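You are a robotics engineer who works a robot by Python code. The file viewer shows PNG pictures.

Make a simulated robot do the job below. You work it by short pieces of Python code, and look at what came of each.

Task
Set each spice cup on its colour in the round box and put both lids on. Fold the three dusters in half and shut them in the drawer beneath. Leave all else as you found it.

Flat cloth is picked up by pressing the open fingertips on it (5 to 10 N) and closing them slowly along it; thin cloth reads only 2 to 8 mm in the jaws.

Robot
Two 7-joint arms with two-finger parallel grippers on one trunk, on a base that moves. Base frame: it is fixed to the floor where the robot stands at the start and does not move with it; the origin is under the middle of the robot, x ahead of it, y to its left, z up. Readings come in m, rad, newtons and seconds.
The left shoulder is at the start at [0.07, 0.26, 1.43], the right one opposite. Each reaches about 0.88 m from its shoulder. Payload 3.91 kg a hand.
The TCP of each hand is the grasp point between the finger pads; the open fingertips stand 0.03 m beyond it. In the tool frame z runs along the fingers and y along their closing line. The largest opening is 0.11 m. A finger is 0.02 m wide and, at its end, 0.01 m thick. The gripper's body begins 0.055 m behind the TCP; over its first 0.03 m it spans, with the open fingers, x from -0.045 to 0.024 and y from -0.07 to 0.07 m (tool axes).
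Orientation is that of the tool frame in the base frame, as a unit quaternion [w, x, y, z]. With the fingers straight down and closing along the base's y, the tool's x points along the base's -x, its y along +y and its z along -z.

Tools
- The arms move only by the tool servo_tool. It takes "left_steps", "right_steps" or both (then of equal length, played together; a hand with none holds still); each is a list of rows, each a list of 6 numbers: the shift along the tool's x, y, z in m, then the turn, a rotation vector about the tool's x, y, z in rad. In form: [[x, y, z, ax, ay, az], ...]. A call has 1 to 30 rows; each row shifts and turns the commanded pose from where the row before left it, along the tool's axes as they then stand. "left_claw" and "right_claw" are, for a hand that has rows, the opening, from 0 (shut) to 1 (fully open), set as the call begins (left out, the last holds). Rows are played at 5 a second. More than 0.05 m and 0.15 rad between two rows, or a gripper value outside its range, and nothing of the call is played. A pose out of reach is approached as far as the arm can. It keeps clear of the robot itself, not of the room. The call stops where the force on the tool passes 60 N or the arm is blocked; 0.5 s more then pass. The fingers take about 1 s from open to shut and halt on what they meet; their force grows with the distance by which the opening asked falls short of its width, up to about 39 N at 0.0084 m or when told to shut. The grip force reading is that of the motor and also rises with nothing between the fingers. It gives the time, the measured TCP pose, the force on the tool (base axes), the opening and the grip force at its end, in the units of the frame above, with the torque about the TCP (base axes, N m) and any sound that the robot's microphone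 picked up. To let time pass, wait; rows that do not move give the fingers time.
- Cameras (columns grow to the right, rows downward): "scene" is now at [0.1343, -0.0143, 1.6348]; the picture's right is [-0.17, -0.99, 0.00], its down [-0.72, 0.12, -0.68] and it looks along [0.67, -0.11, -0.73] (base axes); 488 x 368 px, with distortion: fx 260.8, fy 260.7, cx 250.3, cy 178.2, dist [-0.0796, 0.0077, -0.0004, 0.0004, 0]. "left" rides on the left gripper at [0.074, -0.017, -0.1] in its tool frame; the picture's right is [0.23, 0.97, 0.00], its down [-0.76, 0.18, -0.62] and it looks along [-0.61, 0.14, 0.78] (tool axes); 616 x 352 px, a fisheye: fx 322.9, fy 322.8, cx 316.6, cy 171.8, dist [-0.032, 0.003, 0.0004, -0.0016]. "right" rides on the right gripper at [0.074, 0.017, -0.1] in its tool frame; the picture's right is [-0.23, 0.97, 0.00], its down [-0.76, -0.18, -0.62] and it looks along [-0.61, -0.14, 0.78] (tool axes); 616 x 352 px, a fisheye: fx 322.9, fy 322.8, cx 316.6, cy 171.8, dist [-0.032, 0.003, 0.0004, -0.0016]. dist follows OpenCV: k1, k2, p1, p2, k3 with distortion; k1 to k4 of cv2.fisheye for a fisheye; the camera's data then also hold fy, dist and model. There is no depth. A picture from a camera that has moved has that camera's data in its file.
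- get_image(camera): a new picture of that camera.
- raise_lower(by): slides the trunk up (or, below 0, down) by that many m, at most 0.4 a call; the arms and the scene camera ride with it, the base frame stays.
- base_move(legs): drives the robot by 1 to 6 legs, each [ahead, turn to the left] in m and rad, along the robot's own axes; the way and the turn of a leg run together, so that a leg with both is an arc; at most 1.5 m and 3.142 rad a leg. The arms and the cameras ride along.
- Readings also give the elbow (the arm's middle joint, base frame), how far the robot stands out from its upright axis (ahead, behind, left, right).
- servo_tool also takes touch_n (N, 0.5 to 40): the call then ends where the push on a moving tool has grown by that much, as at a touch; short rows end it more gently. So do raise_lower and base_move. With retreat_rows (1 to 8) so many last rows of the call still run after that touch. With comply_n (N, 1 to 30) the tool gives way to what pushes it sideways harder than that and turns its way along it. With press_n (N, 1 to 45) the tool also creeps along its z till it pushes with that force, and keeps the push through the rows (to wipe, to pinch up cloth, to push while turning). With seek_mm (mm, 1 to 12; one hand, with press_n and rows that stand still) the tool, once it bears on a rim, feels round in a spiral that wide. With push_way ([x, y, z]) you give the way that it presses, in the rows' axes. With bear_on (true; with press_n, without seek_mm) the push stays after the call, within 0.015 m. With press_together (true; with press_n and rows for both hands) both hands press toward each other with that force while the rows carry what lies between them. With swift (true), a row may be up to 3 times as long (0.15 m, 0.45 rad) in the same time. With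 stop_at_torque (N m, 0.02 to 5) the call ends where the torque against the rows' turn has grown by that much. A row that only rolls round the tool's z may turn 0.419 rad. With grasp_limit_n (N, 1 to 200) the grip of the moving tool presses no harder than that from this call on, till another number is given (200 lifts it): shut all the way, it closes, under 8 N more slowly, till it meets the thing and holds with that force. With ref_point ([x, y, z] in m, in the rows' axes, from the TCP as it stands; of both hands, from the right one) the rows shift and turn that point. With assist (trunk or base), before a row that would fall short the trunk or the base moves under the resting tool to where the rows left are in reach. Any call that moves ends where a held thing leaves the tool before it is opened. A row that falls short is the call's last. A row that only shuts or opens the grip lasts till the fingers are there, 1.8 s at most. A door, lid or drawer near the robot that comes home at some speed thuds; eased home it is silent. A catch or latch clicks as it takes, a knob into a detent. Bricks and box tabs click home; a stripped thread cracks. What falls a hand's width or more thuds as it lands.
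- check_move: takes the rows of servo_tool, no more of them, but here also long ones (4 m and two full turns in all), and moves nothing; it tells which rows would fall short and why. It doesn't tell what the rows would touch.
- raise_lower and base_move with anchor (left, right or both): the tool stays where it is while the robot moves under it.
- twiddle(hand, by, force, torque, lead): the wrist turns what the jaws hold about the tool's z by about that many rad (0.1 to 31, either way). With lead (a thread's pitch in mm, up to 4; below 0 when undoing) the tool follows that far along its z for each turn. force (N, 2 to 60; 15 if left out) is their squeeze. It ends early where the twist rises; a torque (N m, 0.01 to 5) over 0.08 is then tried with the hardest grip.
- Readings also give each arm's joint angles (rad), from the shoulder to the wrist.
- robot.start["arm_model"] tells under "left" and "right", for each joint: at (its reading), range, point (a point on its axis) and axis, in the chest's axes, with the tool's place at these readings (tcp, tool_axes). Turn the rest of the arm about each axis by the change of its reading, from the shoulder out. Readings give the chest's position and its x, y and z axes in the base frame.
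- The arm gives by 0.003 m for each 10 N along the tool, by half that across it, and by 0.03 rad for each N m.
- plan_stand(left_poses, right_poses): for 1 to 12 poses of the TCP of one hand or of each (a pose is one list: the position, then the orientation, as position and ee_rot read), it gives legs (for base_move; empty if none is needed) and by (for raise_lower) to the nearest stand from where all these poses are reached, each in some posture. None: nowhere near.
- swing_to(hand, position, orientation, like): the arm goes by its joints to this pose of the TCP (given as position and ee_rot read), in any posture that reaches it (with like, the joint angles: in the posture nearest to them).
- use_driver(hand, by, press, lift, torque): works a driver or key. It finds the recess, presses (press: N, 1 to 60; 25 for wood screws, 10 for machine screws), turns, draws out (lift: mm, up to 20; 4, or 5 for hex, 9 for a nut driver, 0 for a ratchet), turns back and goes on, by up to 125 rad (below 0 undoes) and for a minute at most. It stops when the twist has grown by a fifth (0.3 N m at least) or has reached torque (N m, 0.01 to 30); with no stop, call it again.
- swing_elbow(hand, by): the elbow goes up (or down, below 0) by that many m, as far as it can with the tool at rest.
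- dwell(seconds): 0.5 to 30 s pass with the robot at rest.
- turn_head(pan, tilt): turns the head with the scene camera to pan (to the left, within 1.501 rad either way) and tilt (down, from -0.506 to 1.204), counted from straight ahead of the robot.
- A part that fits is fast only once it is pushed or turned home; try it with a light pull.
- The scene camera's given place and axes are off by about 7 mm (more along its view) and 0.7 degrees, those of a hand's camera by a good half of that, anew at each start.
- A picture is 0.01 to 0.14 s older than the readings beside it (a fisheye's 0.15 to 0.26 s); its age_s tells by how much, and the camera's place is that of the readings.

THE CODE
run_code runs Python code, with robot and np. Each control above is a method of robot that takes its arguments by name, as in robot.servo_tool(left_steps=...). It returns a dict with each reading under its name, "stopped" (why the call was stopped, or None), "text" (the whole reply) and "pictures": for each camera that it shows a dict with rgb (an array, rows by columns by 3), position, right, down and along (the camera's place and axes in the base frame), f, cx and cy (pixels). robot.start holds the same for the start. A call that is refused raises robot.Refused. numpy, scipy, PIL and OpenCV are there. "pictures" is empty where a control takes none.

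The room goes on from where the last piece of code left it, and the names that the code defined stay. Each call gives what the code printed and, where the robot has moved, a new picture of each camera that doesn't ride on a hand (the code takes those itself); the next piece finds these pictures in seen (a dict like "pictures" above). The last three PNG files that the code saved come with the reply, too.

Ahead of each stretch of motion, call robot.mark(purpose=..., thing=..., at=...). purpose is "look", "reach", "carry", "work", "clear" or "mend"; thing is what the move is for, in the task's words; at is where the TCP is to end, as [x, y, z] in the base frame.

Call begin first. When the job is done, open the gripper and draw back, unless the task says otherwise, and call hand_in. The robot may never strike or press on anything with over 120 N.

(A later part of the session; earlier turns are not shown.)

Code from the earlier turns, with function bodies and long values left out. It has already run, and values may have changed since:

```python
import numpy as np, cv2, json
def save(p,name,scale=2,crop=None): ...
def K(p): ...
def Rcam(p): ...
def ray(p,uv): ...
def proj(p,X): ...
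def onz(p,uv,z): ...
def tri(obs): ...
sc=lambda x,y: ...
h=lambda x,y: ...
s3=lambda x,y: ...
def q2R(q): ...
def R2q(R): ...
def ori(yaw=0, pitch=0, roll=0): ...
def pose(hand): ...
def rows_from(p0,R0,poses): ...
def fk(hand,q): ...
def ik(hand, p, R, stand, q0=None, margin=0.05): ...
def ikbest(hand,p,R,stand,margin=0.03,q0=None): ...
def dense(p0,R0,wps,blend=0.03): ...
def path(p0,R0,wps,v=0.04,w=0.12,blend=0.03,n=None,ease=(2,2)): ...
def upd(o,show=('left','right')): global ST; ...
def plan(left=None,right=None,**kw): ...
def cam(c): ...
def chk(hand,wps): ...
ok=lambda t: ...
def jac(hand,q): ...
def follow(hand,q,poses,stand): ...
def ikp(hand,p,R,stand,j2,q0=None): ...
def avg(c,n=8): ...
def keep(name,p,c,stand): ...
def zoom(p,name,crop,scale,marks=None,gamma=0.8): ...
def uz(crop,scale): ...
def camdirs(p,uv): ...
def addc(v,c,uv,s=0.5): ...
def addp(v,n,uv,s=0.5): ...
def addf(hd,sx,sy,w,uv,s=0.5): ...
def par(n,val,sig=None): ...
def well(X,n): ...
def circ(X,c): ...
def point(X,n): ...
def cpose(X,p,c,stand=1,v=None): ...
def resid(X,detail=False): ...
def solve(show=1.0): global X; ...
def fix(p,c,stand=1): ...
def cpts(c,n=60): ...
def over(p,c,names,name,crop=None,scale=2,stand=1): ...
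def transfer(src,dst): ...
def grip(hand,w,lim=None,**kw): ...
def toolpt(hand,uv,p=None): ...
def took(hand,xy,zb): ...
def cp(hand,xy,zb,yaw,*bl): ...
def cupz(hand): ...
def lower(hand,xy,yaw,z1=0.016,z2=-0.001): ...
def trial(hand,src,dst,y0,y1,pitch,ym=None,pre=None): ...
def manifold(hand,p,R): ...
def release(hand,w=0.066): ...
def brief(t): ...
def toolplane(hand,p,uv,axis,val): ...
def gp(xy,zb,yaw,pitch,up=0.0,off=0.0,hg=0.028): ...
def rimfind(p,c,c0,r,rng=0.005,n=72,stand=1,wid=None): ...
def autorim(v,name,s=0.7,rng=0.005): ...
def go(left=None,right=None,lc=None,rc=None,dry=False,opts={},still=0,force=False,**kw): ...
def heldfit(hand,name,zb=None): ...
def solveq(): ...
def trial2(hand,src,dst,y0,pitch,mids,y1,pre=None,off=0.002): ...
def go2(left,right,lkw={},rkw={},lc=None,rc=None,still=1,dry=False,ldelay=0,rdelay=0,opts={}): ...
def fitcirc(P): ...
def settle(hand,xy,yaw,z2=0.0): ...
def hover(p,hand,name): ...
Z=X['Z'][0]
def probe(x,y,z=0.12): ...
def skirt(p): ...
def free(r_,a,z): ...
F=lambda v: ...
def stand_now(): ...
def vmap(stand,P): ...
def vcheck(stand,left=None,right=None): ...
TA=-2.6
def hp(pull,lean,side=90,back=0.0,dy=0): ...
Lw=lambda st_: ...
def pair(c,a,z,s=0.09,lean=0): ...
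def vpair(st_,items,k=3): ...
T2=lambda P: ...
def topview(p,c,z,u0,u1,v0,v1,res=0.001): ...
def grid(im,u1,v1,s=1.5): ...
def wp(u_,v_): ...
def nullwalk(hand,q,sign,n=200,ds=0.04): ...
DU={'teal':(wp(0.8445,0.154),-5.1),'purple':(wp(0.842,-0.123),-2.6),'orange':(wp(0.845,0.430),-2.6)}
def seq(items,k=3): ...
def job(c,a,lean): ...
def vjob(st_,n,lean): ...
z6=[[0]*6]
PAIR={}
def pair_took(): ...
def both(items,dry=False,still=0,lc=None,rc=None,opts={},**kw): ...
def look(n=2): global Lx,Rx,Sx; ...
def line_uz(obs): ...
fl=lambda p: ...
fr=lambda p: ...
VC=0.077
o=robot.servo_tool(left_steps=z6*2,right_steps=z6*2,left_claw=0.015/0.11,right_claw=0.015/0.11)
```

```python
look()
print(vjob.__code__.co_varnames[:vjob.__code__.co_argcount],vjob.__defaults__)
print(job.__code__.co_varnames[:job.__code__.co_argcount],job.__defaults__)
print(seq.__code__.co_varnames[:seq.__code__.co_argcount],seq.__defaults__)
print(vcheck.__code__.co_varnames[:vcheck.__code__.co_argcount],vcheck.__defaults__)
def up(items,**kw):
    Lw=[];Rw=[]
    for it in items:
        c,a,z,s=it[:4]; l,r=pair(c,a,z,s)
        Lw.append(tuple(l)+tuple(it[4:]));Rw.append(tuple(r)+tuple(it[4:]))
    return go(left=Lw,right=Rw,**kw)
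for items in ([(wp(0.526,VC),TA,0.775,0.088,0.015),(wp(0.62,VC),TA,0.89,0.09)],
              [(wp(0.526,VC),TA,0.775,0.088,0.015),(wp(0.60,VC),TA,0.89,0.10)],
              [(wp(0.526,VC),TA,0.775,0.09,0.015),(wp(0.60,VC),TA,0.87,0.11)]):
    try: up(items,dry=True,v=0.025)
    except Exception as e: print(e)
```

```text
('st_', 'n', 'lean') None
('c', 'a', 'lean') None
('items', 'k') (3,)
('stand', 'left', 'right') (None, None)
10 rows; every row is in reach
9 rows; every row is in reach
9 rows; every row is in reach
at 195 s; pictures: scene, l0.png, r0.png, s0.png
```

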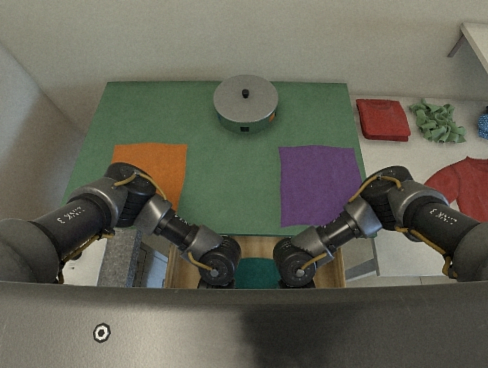

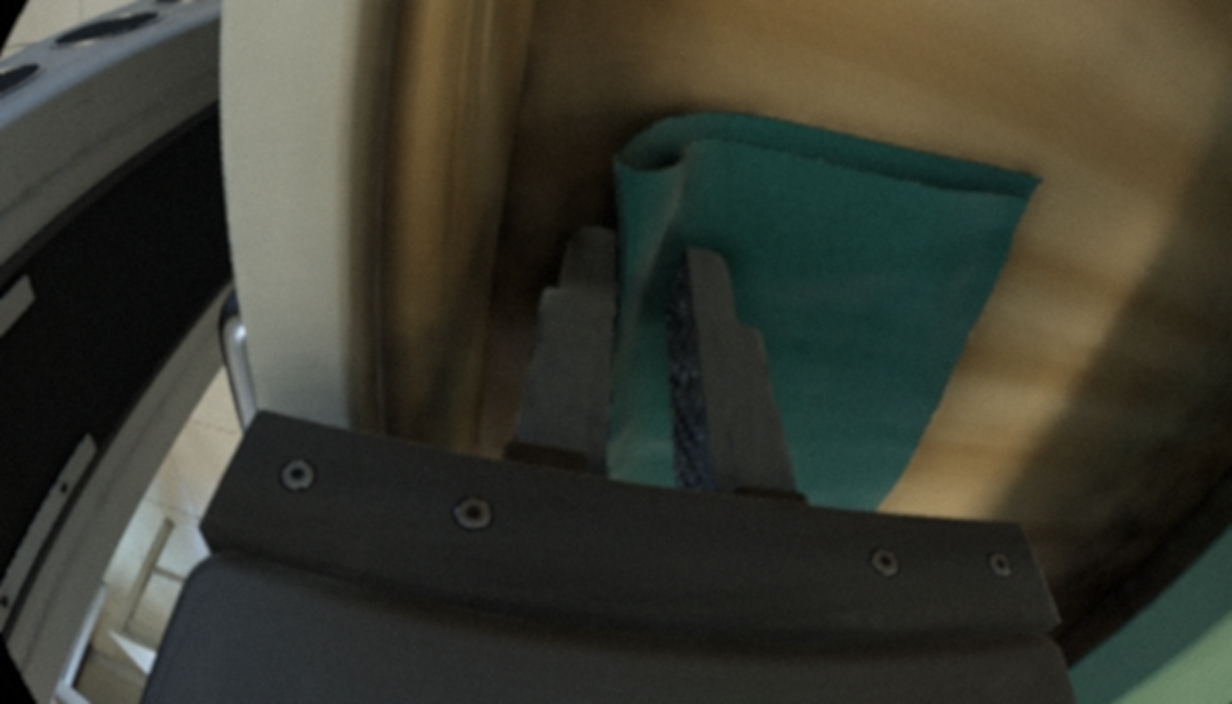

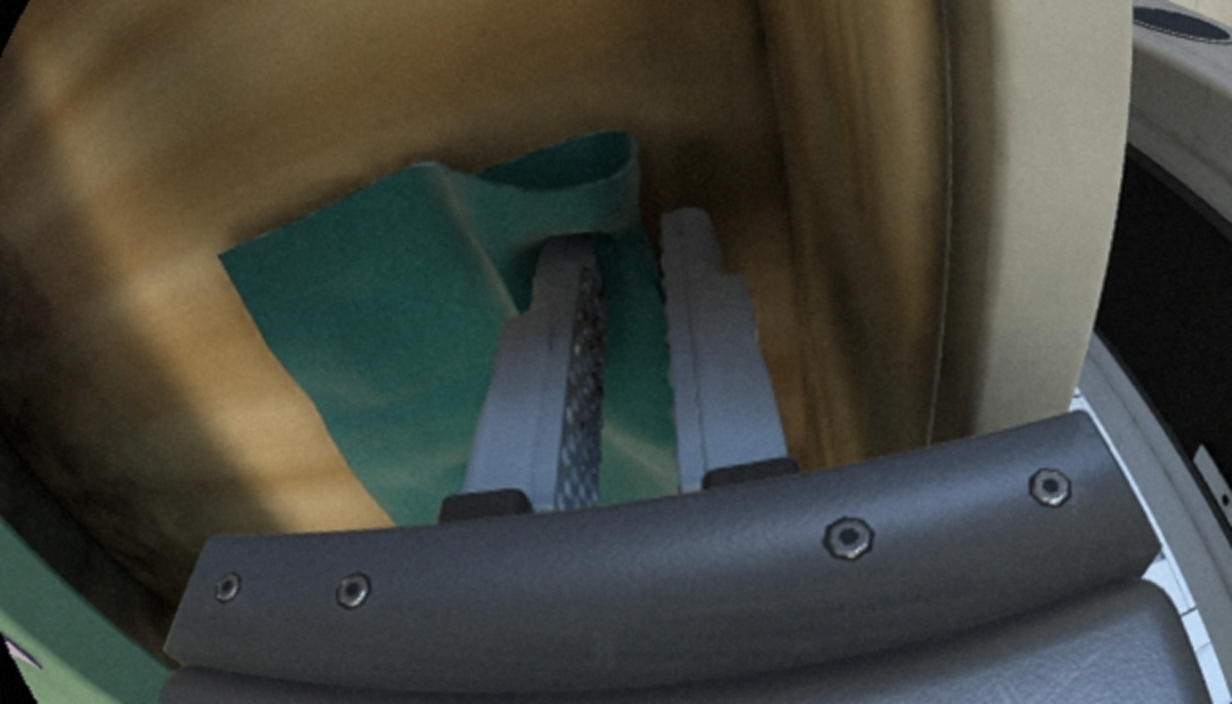

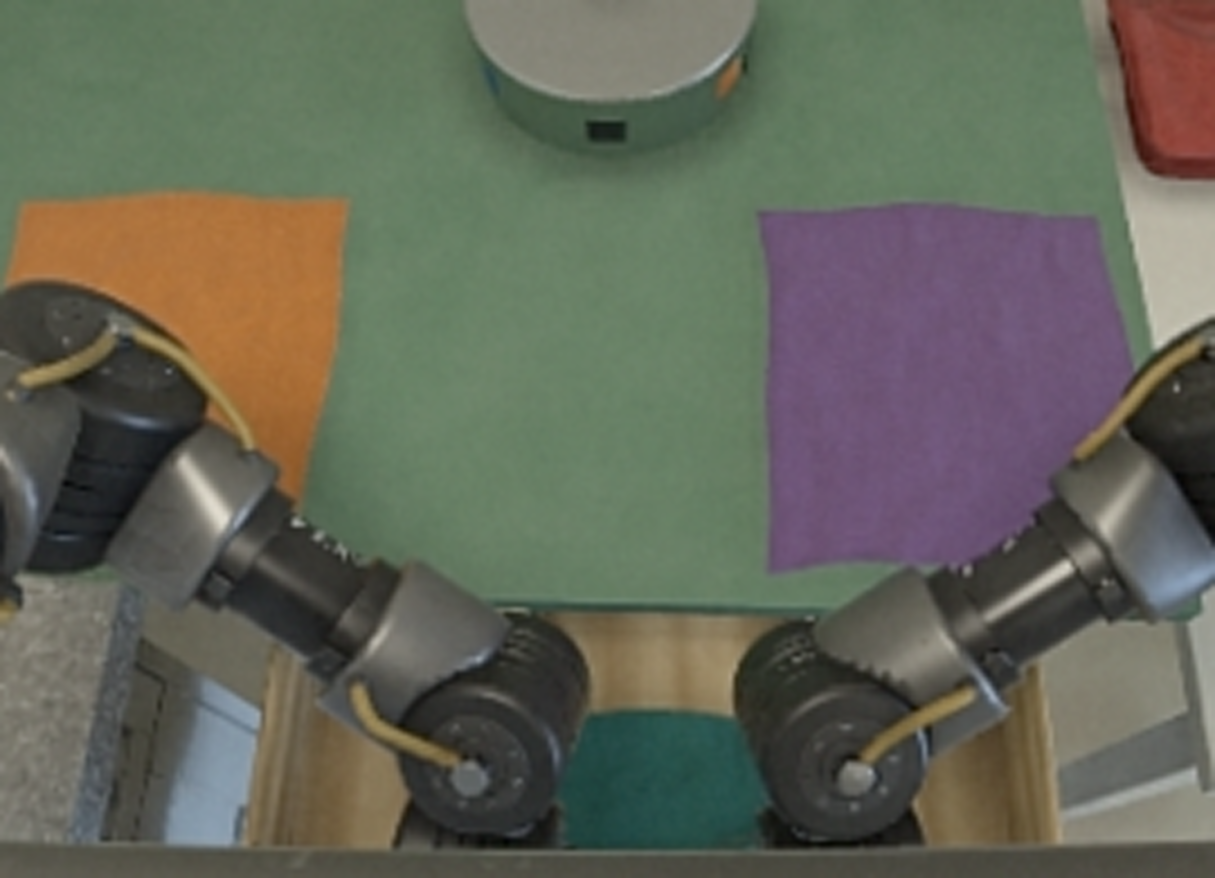

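```python
robot.mark(purpose='clear',thing='teal duster',at=[float(wp(0.62,VC)[0]),float(wp(0.62,VC)[1]),0.92])
o=up([(wp(0.524,VC),TA,0.778,0.088,0.012),(wp(0.62,VC),TA,0.89,0.09)],v=0.025,still=1)
look()
```

```text
t 197.9 stopped: None chest [0.3679, 0.0657, 1.3775] {"left joints allow a turn about the tool's z of": [5.236, -0.873], "right joints allow a turn about the tool's z of": [0.698, -5.236]}
  left [0.6266, 0.1398, 0.9201] [0.003, 0.722, 0.692, 0.001] F [0.3, 0.8, 0.3] T [-0.1, 0.05, -0.01] w 0.0152 gf 0.0 el [0.801, 0.284, 1.256] q [1.288, -0.016, -2.159, 2.182, -1.243, -0.567, 2.171]
  right [0.6191, -0.0414, 0.9202] [-0.001, -0.691, 0.723, 0.001] F [0.1, 0.5, 0.1] T [-0.06, 0.01, 0.0] w 0.0152 gf 0.0 el [0.789, -0.195, 1.249] q [1.271, 0.042, -2.155, 2.225, -1.265, -0.595, 2.201]
at 198 s; pictures: scene, l0.png, r0.png, s0.png
```

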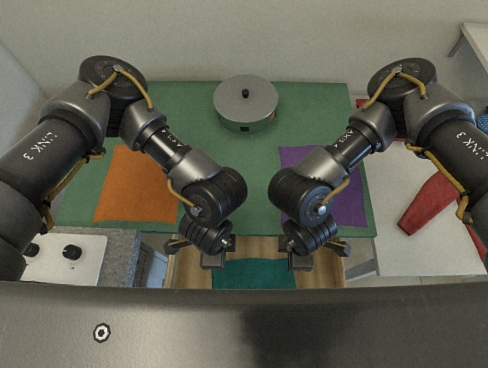

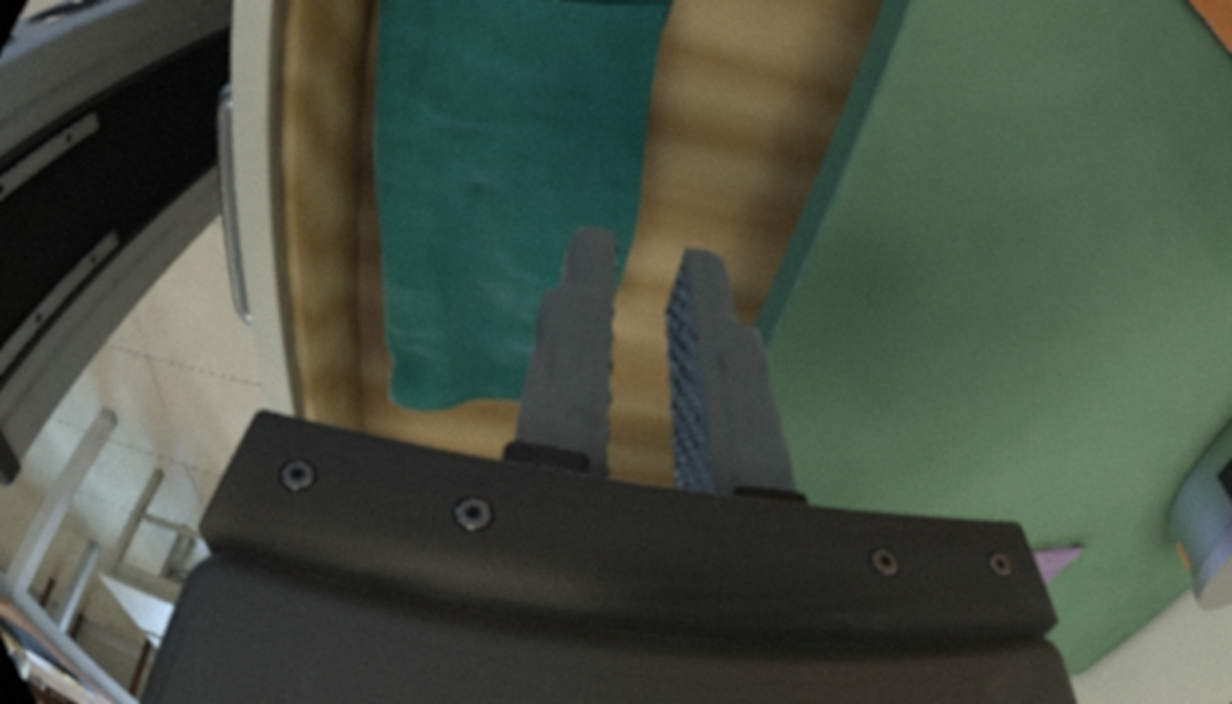

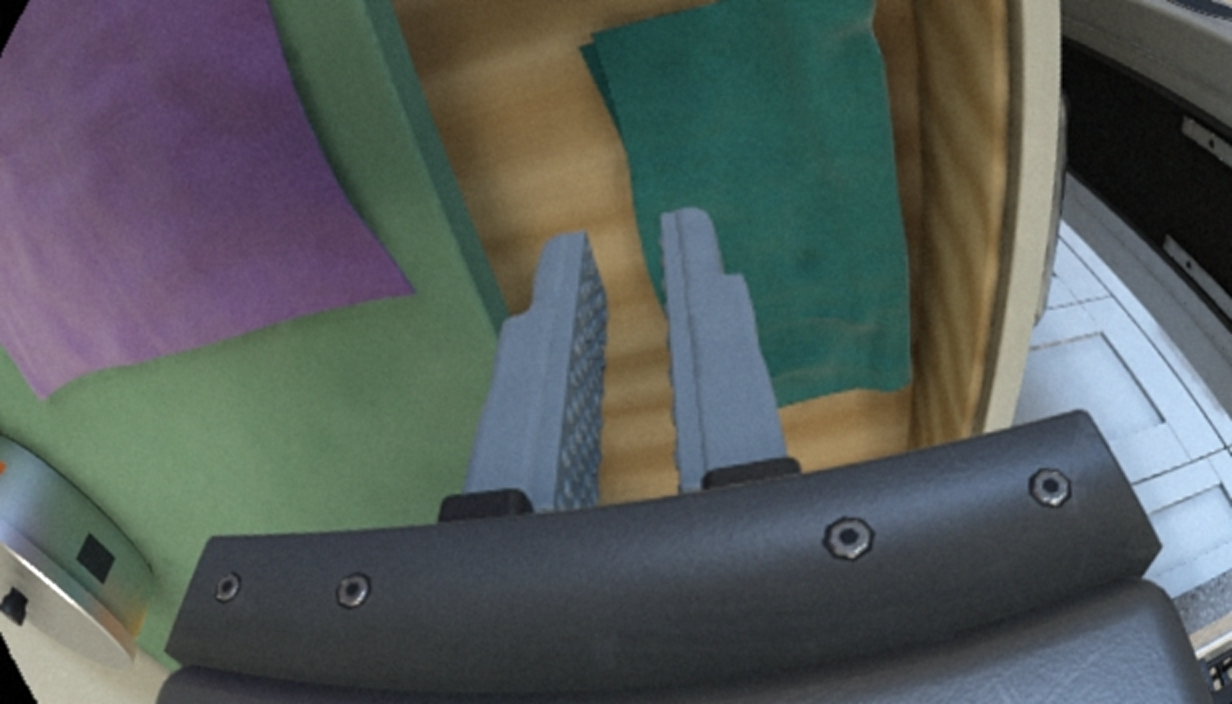

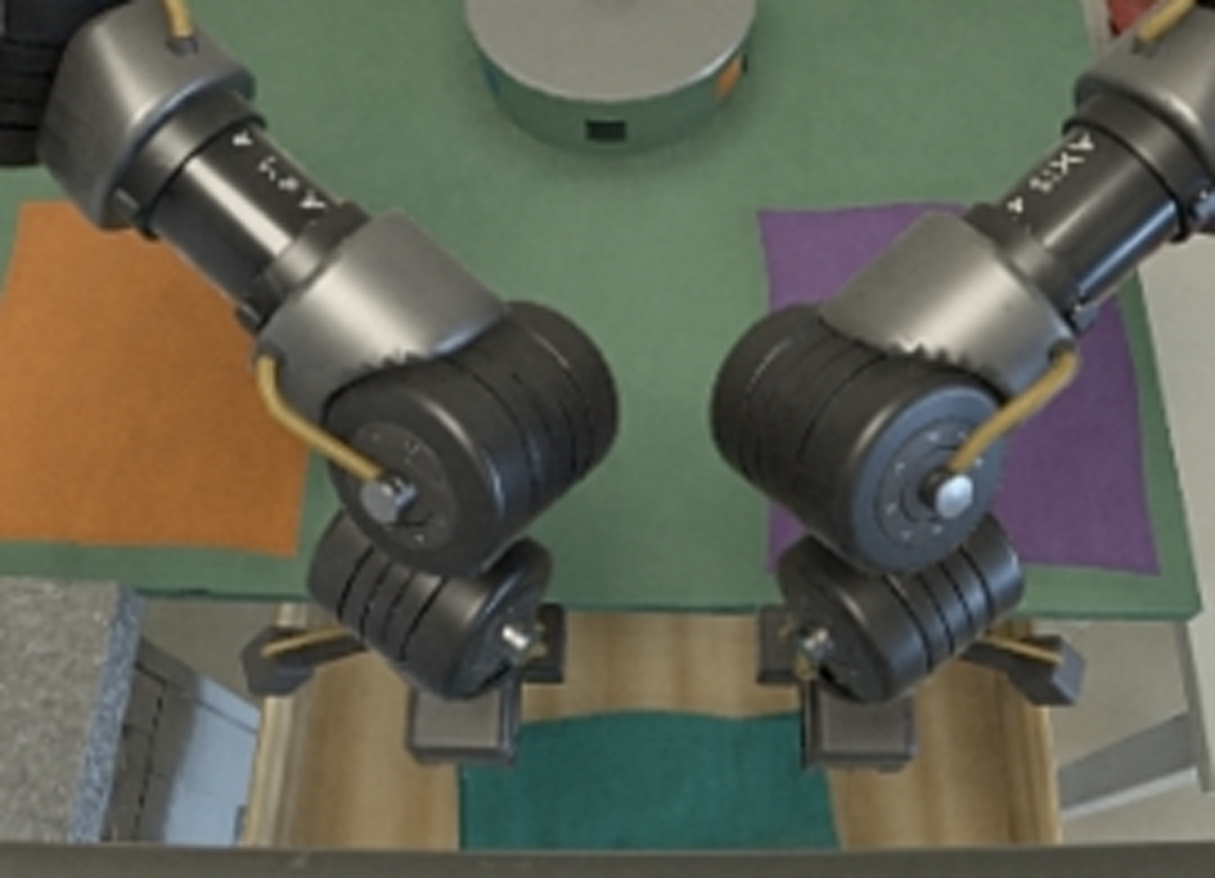

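```python
for p in [(413,292),(47,400)]:
    print('R',p,np.round(T2(onz(Rx,h(*p),0.841)),4))
for p in [(1083,547)]:
    print('L',p,np.round(T2(onz(Lx,h(*p),0.841)),4))
for p in [(594,35),(581,47),(905,388)]:
    print('teal R',p,np.round(T2(onz(Rx,h(*p),0.728)),4))
for p in [(393,402),(375,150)]:
    print('teal L',p,np.round(T2(onz(Lx,h(*p),0.732)),4))
print(DU)
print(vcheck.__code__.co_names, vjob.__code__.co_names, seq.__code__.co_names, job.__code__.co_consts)
import glob; print(sorted(glob.glob('*.png'))[:60])
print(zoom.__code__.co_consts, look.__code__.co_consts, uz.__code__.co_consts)
```

```text
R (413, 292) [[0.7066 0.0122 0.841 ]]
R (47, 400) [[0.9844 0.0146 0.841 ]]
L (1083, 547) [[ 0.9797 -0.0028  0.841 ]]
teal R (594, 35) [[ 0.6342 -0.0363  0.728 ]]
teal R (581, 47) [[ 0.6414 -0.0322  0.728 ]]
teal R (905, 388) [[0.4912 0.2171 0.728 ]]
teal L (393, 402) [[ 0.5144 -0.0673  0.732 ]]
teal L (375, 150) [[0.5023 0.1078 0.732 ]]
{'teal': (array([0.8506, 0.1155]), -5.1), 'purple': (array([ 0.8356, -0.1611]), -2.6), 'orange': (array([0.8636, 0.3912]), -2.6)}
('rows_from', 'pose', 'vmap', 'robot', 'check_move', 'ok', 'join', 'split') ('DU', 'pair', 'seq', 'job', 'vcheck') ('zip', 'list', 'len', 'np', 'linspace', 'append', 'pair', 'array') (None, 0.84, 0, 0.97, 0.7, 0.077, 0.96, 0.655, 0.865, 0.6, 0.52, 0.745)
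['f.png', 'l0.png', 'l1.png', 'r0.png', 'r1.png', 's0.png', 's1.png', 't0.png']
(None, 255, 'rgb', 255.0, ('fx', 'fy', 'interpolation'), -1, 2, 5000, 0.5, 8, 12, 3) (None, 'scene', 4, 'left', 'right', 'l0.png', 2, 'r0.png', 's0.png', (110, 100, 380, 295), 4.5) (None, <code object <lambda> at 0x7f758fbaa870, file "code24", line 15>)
at 198 s; pictures: none, as the robot has not moved
```

```python
def s0px(x,y): return ((x+0.5)/4.5-0.5+110,(y+0.5)/4.5-0.5+100)
for nm,p in [('nl',(769,573)),('fl',(758,211)),('fr',(1097,216)),('nr',(1158,573)),('nm',(900,562)),('fm',(925,203)),
             ('o_nr',(295,555)),('o_fr',(349,200)),('o_fl',(21,202)),('o_fm',(190,192)),('o_nm',(150,543))]:
    print(nm,np.round(T2(onz(Sx,s0px(*p),0.841)),4))
def fullseq(c,a,z0=0.0,start=None,pre=[]):
    it=[(c,a,0.875,0),(c,a,0.84,0),(c,a,0.90,0),(c+np.array([-0.03,0]),a,0.975,0)]+pre+[(wp(0.655,VC),TA,0.98,0),(wp(0.668,VC),TA,0.866,0),(wp(0.644,VC),TA,0.845,0),(wp(0.54,VC),TA,0.748,0),(wp(0.522,VC),TA,0.743,0),(wp(0.524,VC),TA,0.78,0),(wp(0.62,VC),TA,0.89,0)]
    return it
it=fullseq(*DU['purple'])
r=seq(it,2); print(type(r),len(r),len(r[0]))
s=stand_now()
for hd in (-0.022,-0.12,-0.2,-0.28,-0.36):
    L,R=seq(it,2)
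    print(hd,vcheck((s[0],s[1],hd,s[3]),L,R))
```

```text
nl [[0.6956 0.0033 0.841 ]]
fl [[0.9691 0.0026 0.841 ]]
fr [[ 0.9711 -0.2502  0.841 ]]
nr [[ 0.6984 -0.2466  0.841 ]]
nm [[ 0.704  -0.0803  0.841 ]]
fm [[ 0.9792 -0.1219  0.841 ]]
o_nr [[0.7005 0.3052 0.841 ]]
o_fr [[0.9734 0.3058 0.841 ]]
o_fl [[0.9689 0.558  0.841 ]]
o_fm [[0.9791 0.4279 0.841 ]]
o_nm [[0.7056 0.4015 0.841 ]]
<class 'list'> 20 2
Traceback (most recent call last):
  File "code118", line 12, in <module>
    L,R=seq(it,2)
    ^^^
ValueError: too many values to unpack (expected 2)
at 198 s; pictures: none, as the robot has not moved
```

```python
def LR(it,k=2):
    r=seq(it,k); return [x[0] for x in r],[x[1] for x in r]
L,R=LR(it)
for hd in (-0.022,-0.12,-0.2,-0.28,-0.36):
    print(hd,vcheck((s[0],s[1],hd,s[3]),L,R))
```

```text
-0.022 left  1-4 the arm would meet the 0.019 (other posture)
-0.12 OK
-0.2 OK
-0.28 OK
-0.36 left  8-8 joint 3, 4 at its end  0.018 (other posture)
at 198 s; pictures: scene
```

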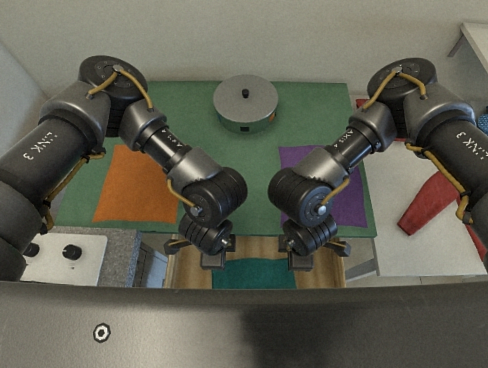

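```python
c0=wp(0.846,-0.121); a0=-2.6
robot.mark(purpose='reach',thing='purple duster',at=[float(c0[0]),float(c0[1]),0.876])
o=robot.base_move(legs=[[0,-0.178]]); upd(o)
print(stand_now())
PAIR['s']=0.09
o=up([(c0+np.array([-0.05,0.03]),a0,0.905,0.09,0.04),(c0,a0,0.885,0.09)],v=0.035,lc=0.05,rc=0.05,still=1)
look()
```

```text
t 199.2 stopped: None chest [0.3685, 0.0676, 1.3775] {}
  left [0.6363, 0.0931, 0.9198] [0.004, 0.781, 0.625, 0.0] F [0.5, 0.1, 0.6] T [0.0, 0.07, -0.01] w 0.0152 gf 0.1 el [0.833, 0.202, 1.256] q [1.288, -0.017, -2.157, 2.18, -1.243, -0.565, 2.169]
  right [0.5966, -0.0836, 0.9197] [-0.001, -0.623, 0.782, 0.001] F [-0.2, 0.5, 0.0] T [-0.06, -0.01, 0.0] w 0.0152 gf 0.1 el [0.735, -0.267, 1.249] q [1.271, 0.045, -2.155, 2.224, -1.265, -0.597, 2.196]
(0.3685, 0.0676, -0.206, 1.3775)
t 201.7 stopped: None chest [0.3681, 0.0655, 1.3776] {"left joints allow a turn about the tool's z of": [4.887, -1.745], "right joints allow a turn about the tool's z of": [2.269, -4.189]}
  left [0.8435, -0.0711, 0.9147] [-0.003, 0.724, 0.69, 0.002] F [0.4, 0.1, 0.4] T [-0.02, 0.06, -0.01] w 0.0502 gf 0.1 el [0.815, 0.134, 1.288] q [1.36, -0.201, -2.039, 1.122, -1.108, -0.007, 1.525]
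  right [0.8357, -0.2509, 0.9152] [-0.001, -0.691, 0.723, 0.001] F [0.0, 0.4, 0.2] T [-0.06, 0.0, 0.0] w 0.0502 gf 0.1 el [0.706, -0.394, 1.313] q [1.435, 0.398, -2.1, 1.497, -0.984, -0.084, 0.949]
at 202 s; pictures: scene, l0.png, r0.png, s0.png
```

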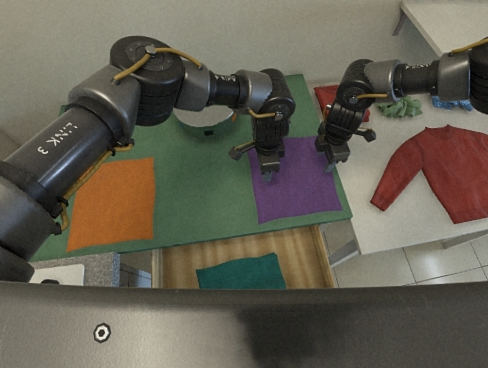

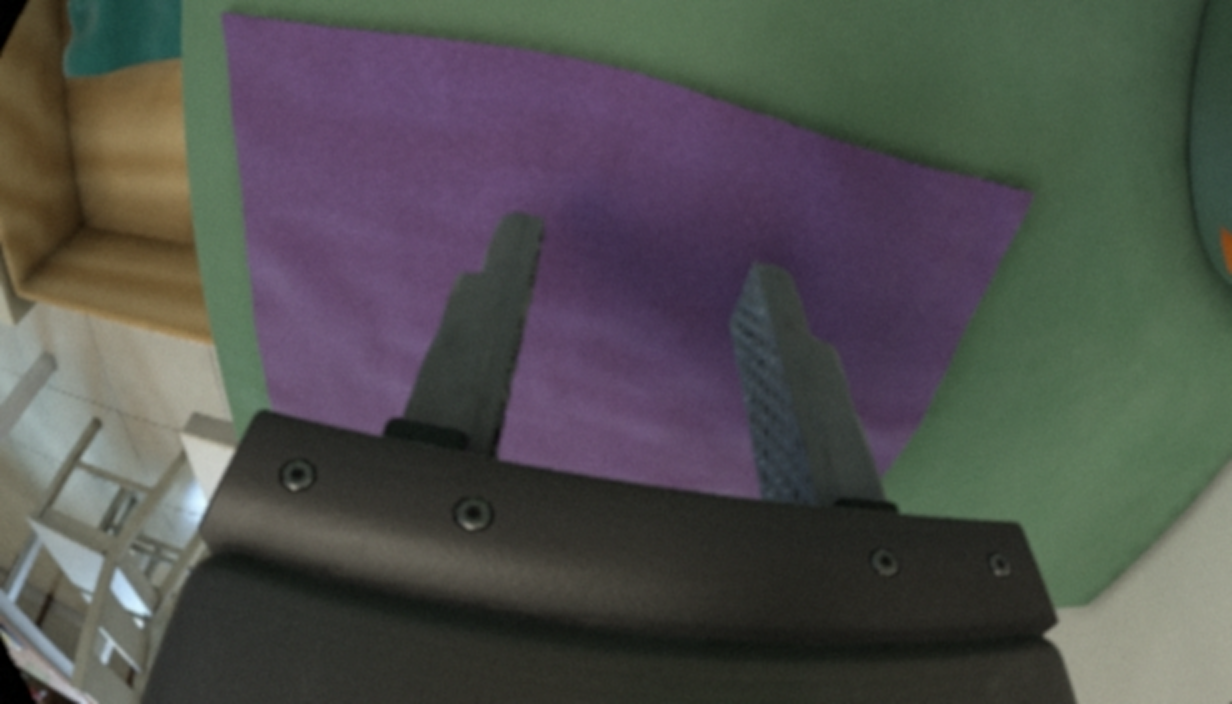

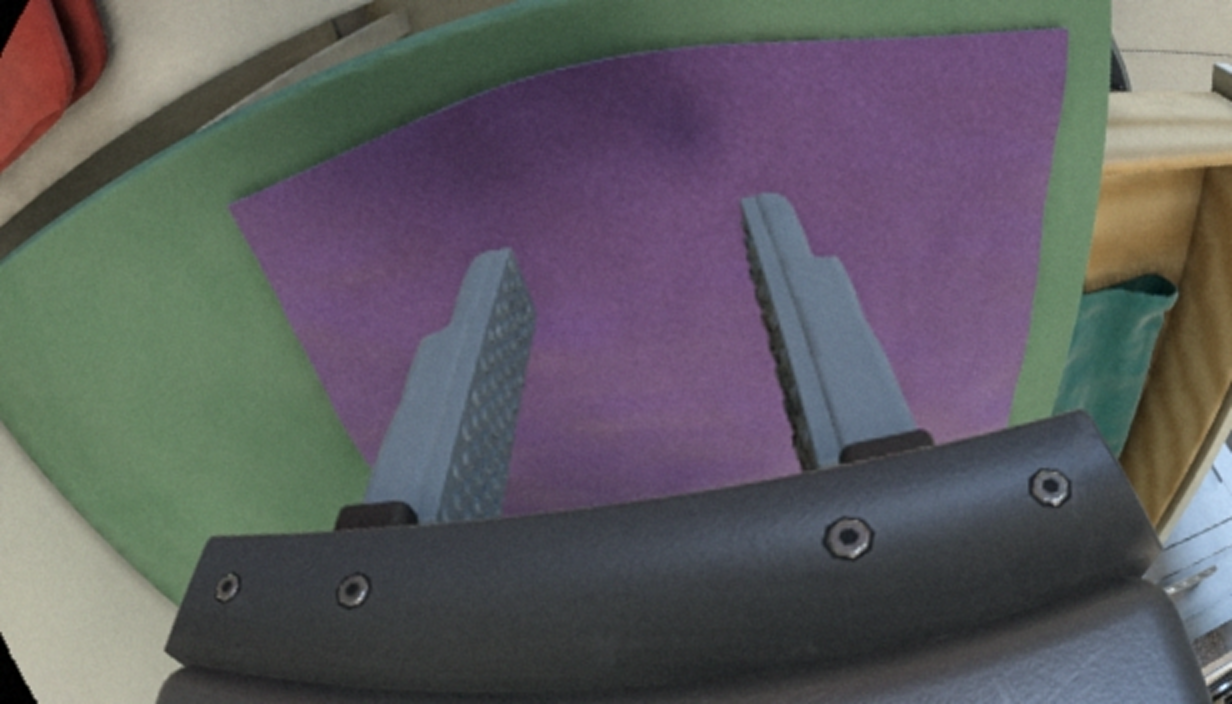

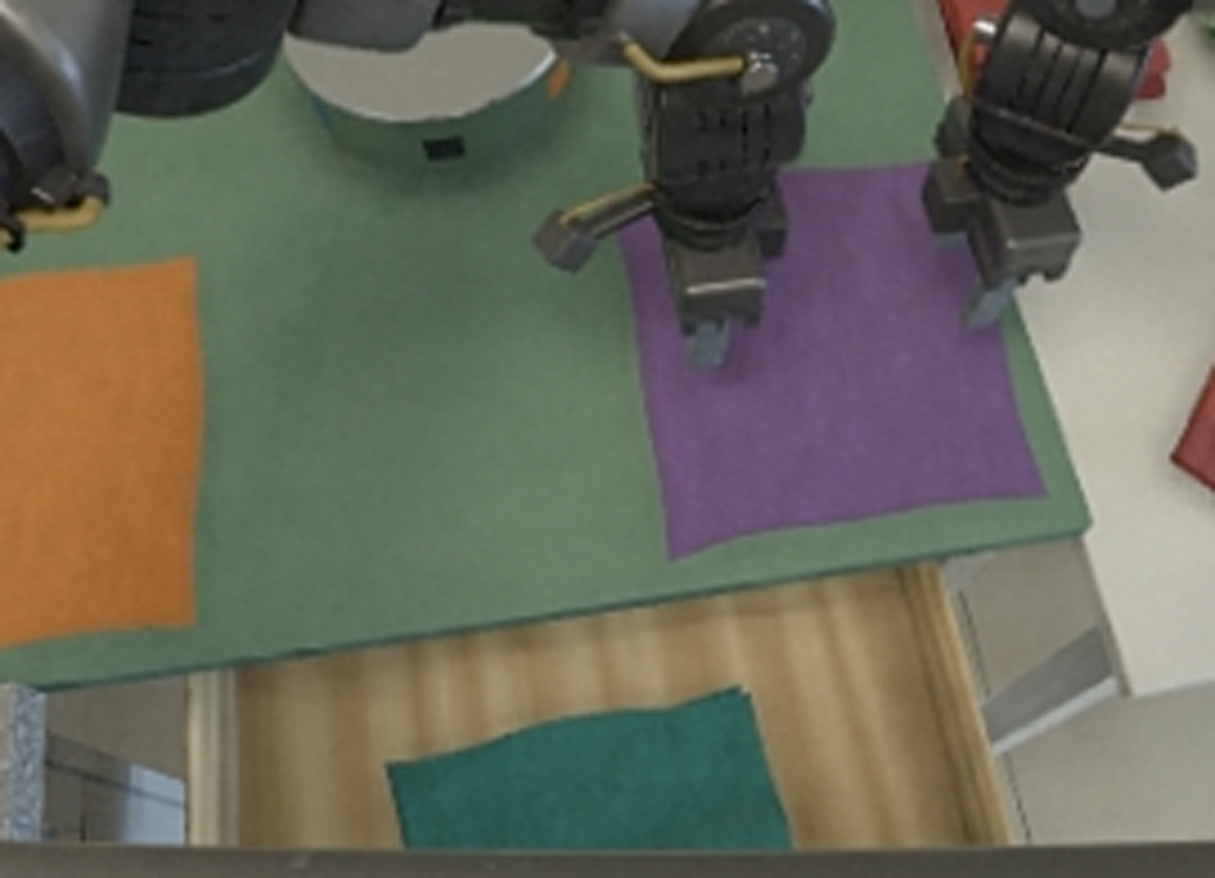

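```python
K={}
for nm,P,p in [('nl',Lx,(222,13)),('fl',Lx,(1035,192)),('ml',Lx,(660,80)),('nr',Rx,(1068,28)),('fr',Rx,(229,207)),('mr',Rx,(610,58))]:
    K[nm]=T2(onz(P,h(*p),0.841))[0]; print(nm,np.round(K[nm],4))
for nm,P,p in [('n_l',Lx,(238,130)),('f_l',Lx,(985,295)),('n_r',Rx,(1052,160)),('f_r',Rx,(285,315))]:
    print(nm,np.round(T2(onz(P,h(*p),0.841)),4))
print('hands',np.round(T2(pose('left')[0]),4),np.round(T2(pose('right')[0]),4))
for nm,P,p in [('edge',Lx,(182,60)),('edge',Lx,(200,270)),('edge',Rx,(1110,60)),('edge',Rx,(1085,290))]:
    print(nm,np.round(T2(onz(P,h(*p),0.8398)),4))
```

```text
nl [0.7103 0.0021 0.841 ]
fl [0.9784 0.0006 0.841 ]
ml [ 0.8466 -0.0026  0.841 ]
nr [ 0.7026 -0.2424  0.841 ]
fr [ 0.9839 -0.2418  0.841 ]
mr [ 0.8455 -0.249   0.841 ]
n_l [[ 0.7166 -0.0374  0.841 ]]
f_l [[ 0.9802 -0.043   0.841 ]]
n_r [[ 0.7075 -0.1961  0.841 ]]
f_r [[ 0.9853 -0.1943  0.841 ]]
hands [[ 0.8459 -0.0328  0.9147]] [[ 0.8462 -0.2127  0.9152]]
edge [[ 0.6924 -0.0142  0.8398]]
edge [[ 0.6913 -0.0972  0.8398]]
edge [[ 0.6824 -0.231   0.8398]]
edge [[ 0.6808 -0.1362  0.8398]]
at 202 s; pictures: none, as the robot has not moved
```

```python
c0=wp(0.8455,-0.123); a0=-2.6
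def pinch(c0,a0,name):
    robot.mark(purpose='reach',thing=name,at=[float(c0[0]),float(c0[1]),0.871])
    up([(c0,a0,Z+0.006,0.09)],v=0.02)
    o=robot.servo_tool(left_steps=z6*6,right_steps=z6*6,press_n=8.5); upd(o)
    robot.mark(purpose='work',thing=name,at=[float(c0[0]),float(c0[1]),0.871])
    o=robot.servo_tool(left_steps=z6*4,right_steps=z6*4,press_n=9,left_claw=0,right_claw=0,grasp_limit_n=25); upd(o)
    return o
print(Z)
o=pinch(c0,a0,'purple duster')
look()
```

```text
0.8397952156077525
t 203.0 stopped: None chest [0.368, 0.0656, 1.3776] {"left joints allow a turn about the tool's z of": [4.712, -2.443], "right joints allow a turn about the tool's z of": [2.443, -4.014]}
  left [0.8429, -0.0706, 0.8753] [-0.001, 0.724, 0.69, -0.002] F [0.2, 0.1, 0.1] T [-0.01, 0.03, -0.01] w 0.0502 gf 0.0 el [0.803, 0.129, 1.259] q [1.279, -0.223, -2.08, 1.011, -1.047, -0.016, 1.459]
  right [0.835, -0.2506, 0.8756] [0.001, -0.691, 0.723, -0.001] F [0.1, 0.5, 0.2] T [-0.07, 0.02, 0.0] w 0.0502 gf 0.1 el [0.705, -0.384, 1.284] q [1.354, 0.37, -2.112, 1.398, -0.929, -0.099, 0.894]
t 204.4 stopped: None chest [0.3664, 0.0662, 1.3777] {"left joints allow a turn about the tool's z of": [4.712, -2.443], "right joints allow a turn about the tool's z of": [2.443, -4.014]}
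  left [0.8433, -0.0709, 0.8711] [0.001, 0.724, 0.69, -0.001] F [0.5, 1.0, 8.3] T [0.02, 0.11, 0.0] w 0.0502 gf 0.1 el [0.8, 0.127, 1.255] q [1.269, -0.232, -2.087, 0.983, -1.042, -0.01, 1.443]
    {'left_mean force': [0.47, 0.43, 5.18]}
  right [0.835, -0.2509, 0.8712] [-0.001, -0.691, 0.723, -0.001] F [0.5, -1.3, 7.7] T [-0.08, 0.04, 0.0] w 0.0502 gf 0.1 el [0.705, -0.381, 1.28] q [1.344, 0.363, -2.114, 1.375, -0.925, -0.096, 0.883]
    {'right_mean force': [0.25, -0.88, 5.36]}
t 207.4 stopped: None chest [0.3658, 0.0664, 1.3777] {"left joints allow a turn about the tool's z of": [4.712, -2.443], "right joints allow a turn about the tool's z of": [2.443, -4.014]}
  left [0.8416, -0.0714, 0.8711] [0.002, 0.722, 0.692, -0.003] F [-0.3, -0.5, 8.7] T [0.0, 0.15, 0.01] w 0.0096 gf 23.8 el [0.801, 0.128, 1.255] q [1.267, -0.227, -2.082, 0.993, -1.038, -0.019, 1.45]
    {'left_mean force': [-0.67, -0.62, 8.82]}
  right [0.8345, -0.2493, 0.8712] [0.003, -0.692, 0.722, 0.001] F [-0.7, 1.4, 9.6] T [-0.06, 0.1, 0.03] w 0.0022 gf 23.3 el [0.704, -0.382, 1.279] q [1.34, 0.367, -2.107, 1.379, -0.922, -0.099, 0.876]
    {'right_mean force': [-0.87, 1.46, 9.14]}
at 207 s; pictures: scene, l0.png, r0.png, s0.png
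```

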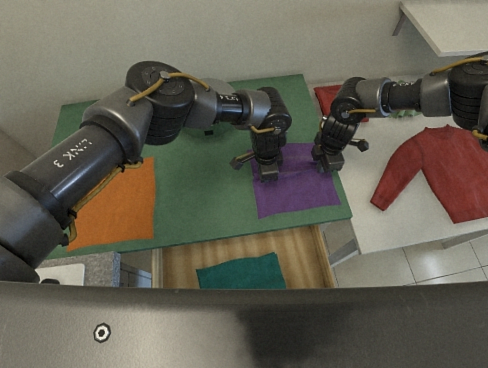

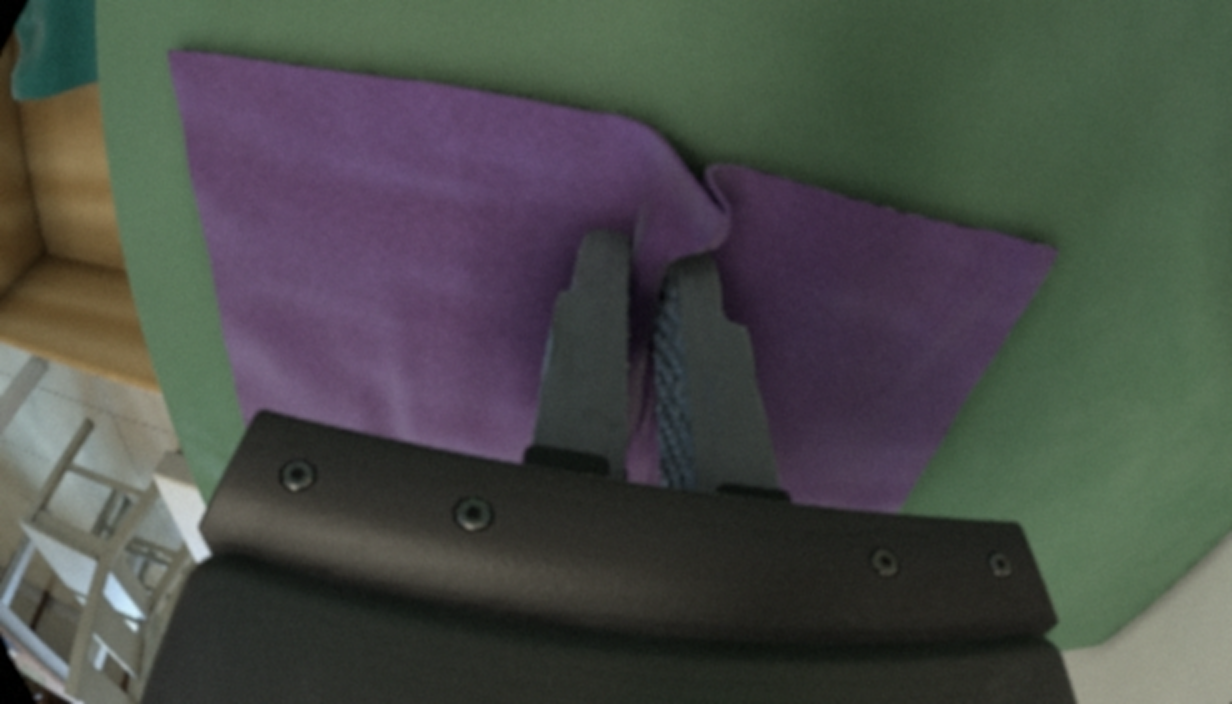

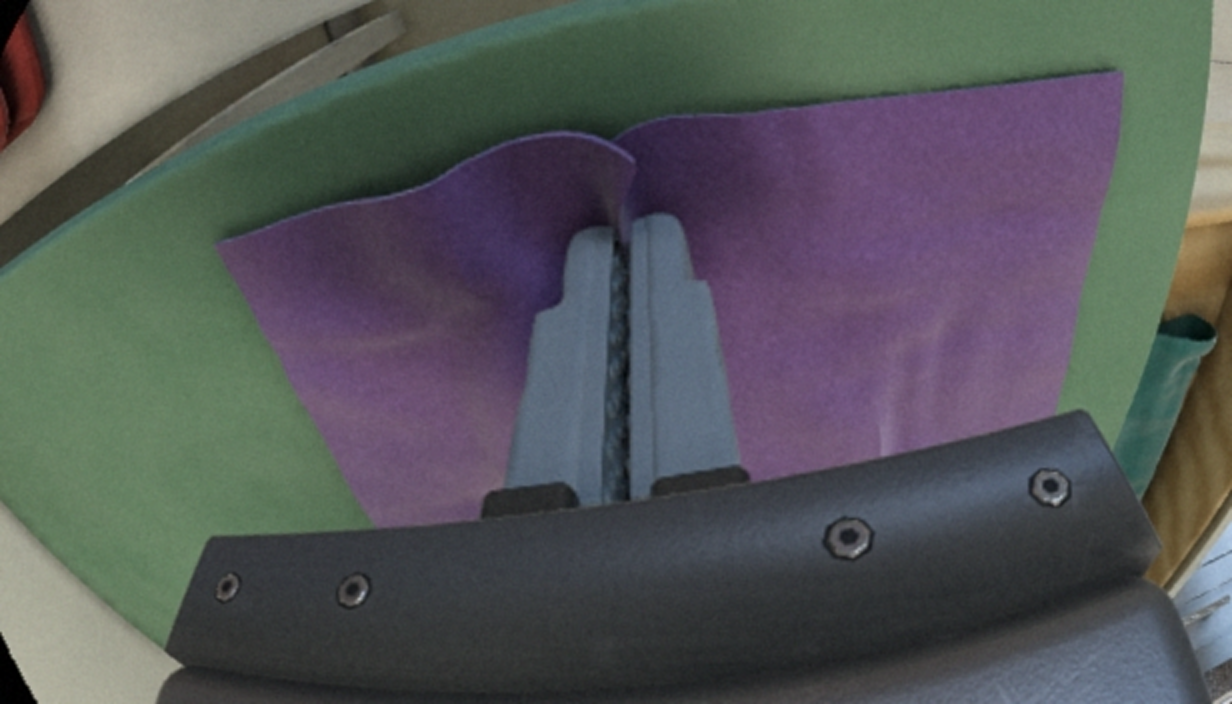

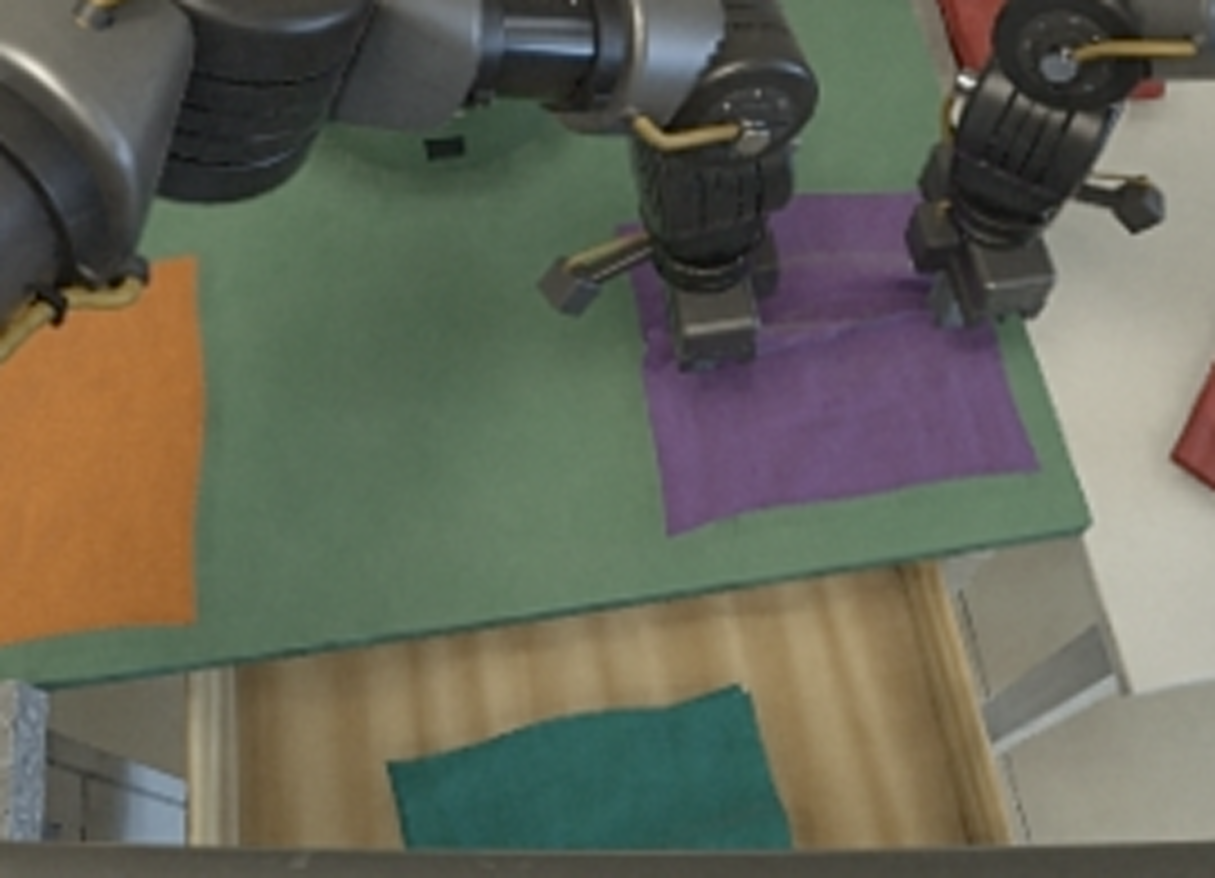

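```python
for nm,P,p in [('nl',Lx,(169,50)),('fl',Lx,(1058,250)),('nr',Rx,(1123,71)),('fr',Rx,(217,244))]:
    K[nm]=T2(onz(P,h(*p),0.841))[0]; print(nm,np.round(K[nm],4))
print('hands',np.round(T2(pose('left')[0]),4),np.round(T2(pose('right')[0]),4))
pair_took(); print(PAIR)
c0=PAIR['c']; a0=PAIR['a']
robot.mark(purpose='work',thing='purple duster',at=[float(c0[0]),float(c0[1]),0.93])
o=both([(c0,a0,0.90)],v=0.016,still=1)
look()
```

```text
nl [0.7214 0.0012 0.841 ]
fl [ 0.9572 -0.0025  0.841 ]
nr [ 0.715  -0.2411  0.841 ]
fr [ 0.955  -0.2424  0.841 ]
hands [[ 0.844  -0.0331  0.8711]] [[ 0.8449 -0.2112  0.8712]]
{'s': np.float64(0.08902081217333395), 'a': np.float64(-2.2854651785107336), 'c': array([ 0.838 , -0.1603])}
{'s': np.float64(0.08902081217333395), 'a': np.float64(-2.2854651785107336), 'c': array([ 0.838 , -0.1603])}
t 209.0 stopped: None chest [0.368, 0.0657, 1.3776] {"left joints allow a turn about the tool's z of": [4.887, -1.745], "right joints allow a turn about the tool's z of": [2.269, -4.189]}
  left [0.843, -0.0716, 0.9253] [0.001, 0.722, 0.691, 0.001] F [0.5, -1.2, -0.2] T [-0.01, 0.08, -0.01] w 0.0092 gf 22.7 el [0.818, 0.139, 1.291] q [1.367, -0.185, -1.995, 1.154, -1.14, -0.037, 1.534]
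  right [0.8347, -0.25, 0.9269] [-0.001, -0.692, 0.722, -0.001] F [-0.2, 1.6, 0.4] T [-0.02, -0.01, 0.0] w 0.0022 gf 24.1 el [0.703, -0.399, 1.317] q [1.44, 0.415, -2.058, 1.525, -1.028, -0.096, 0.953]
at 209 s; pictures: scene, l0.png, r0.png, s0.png
```

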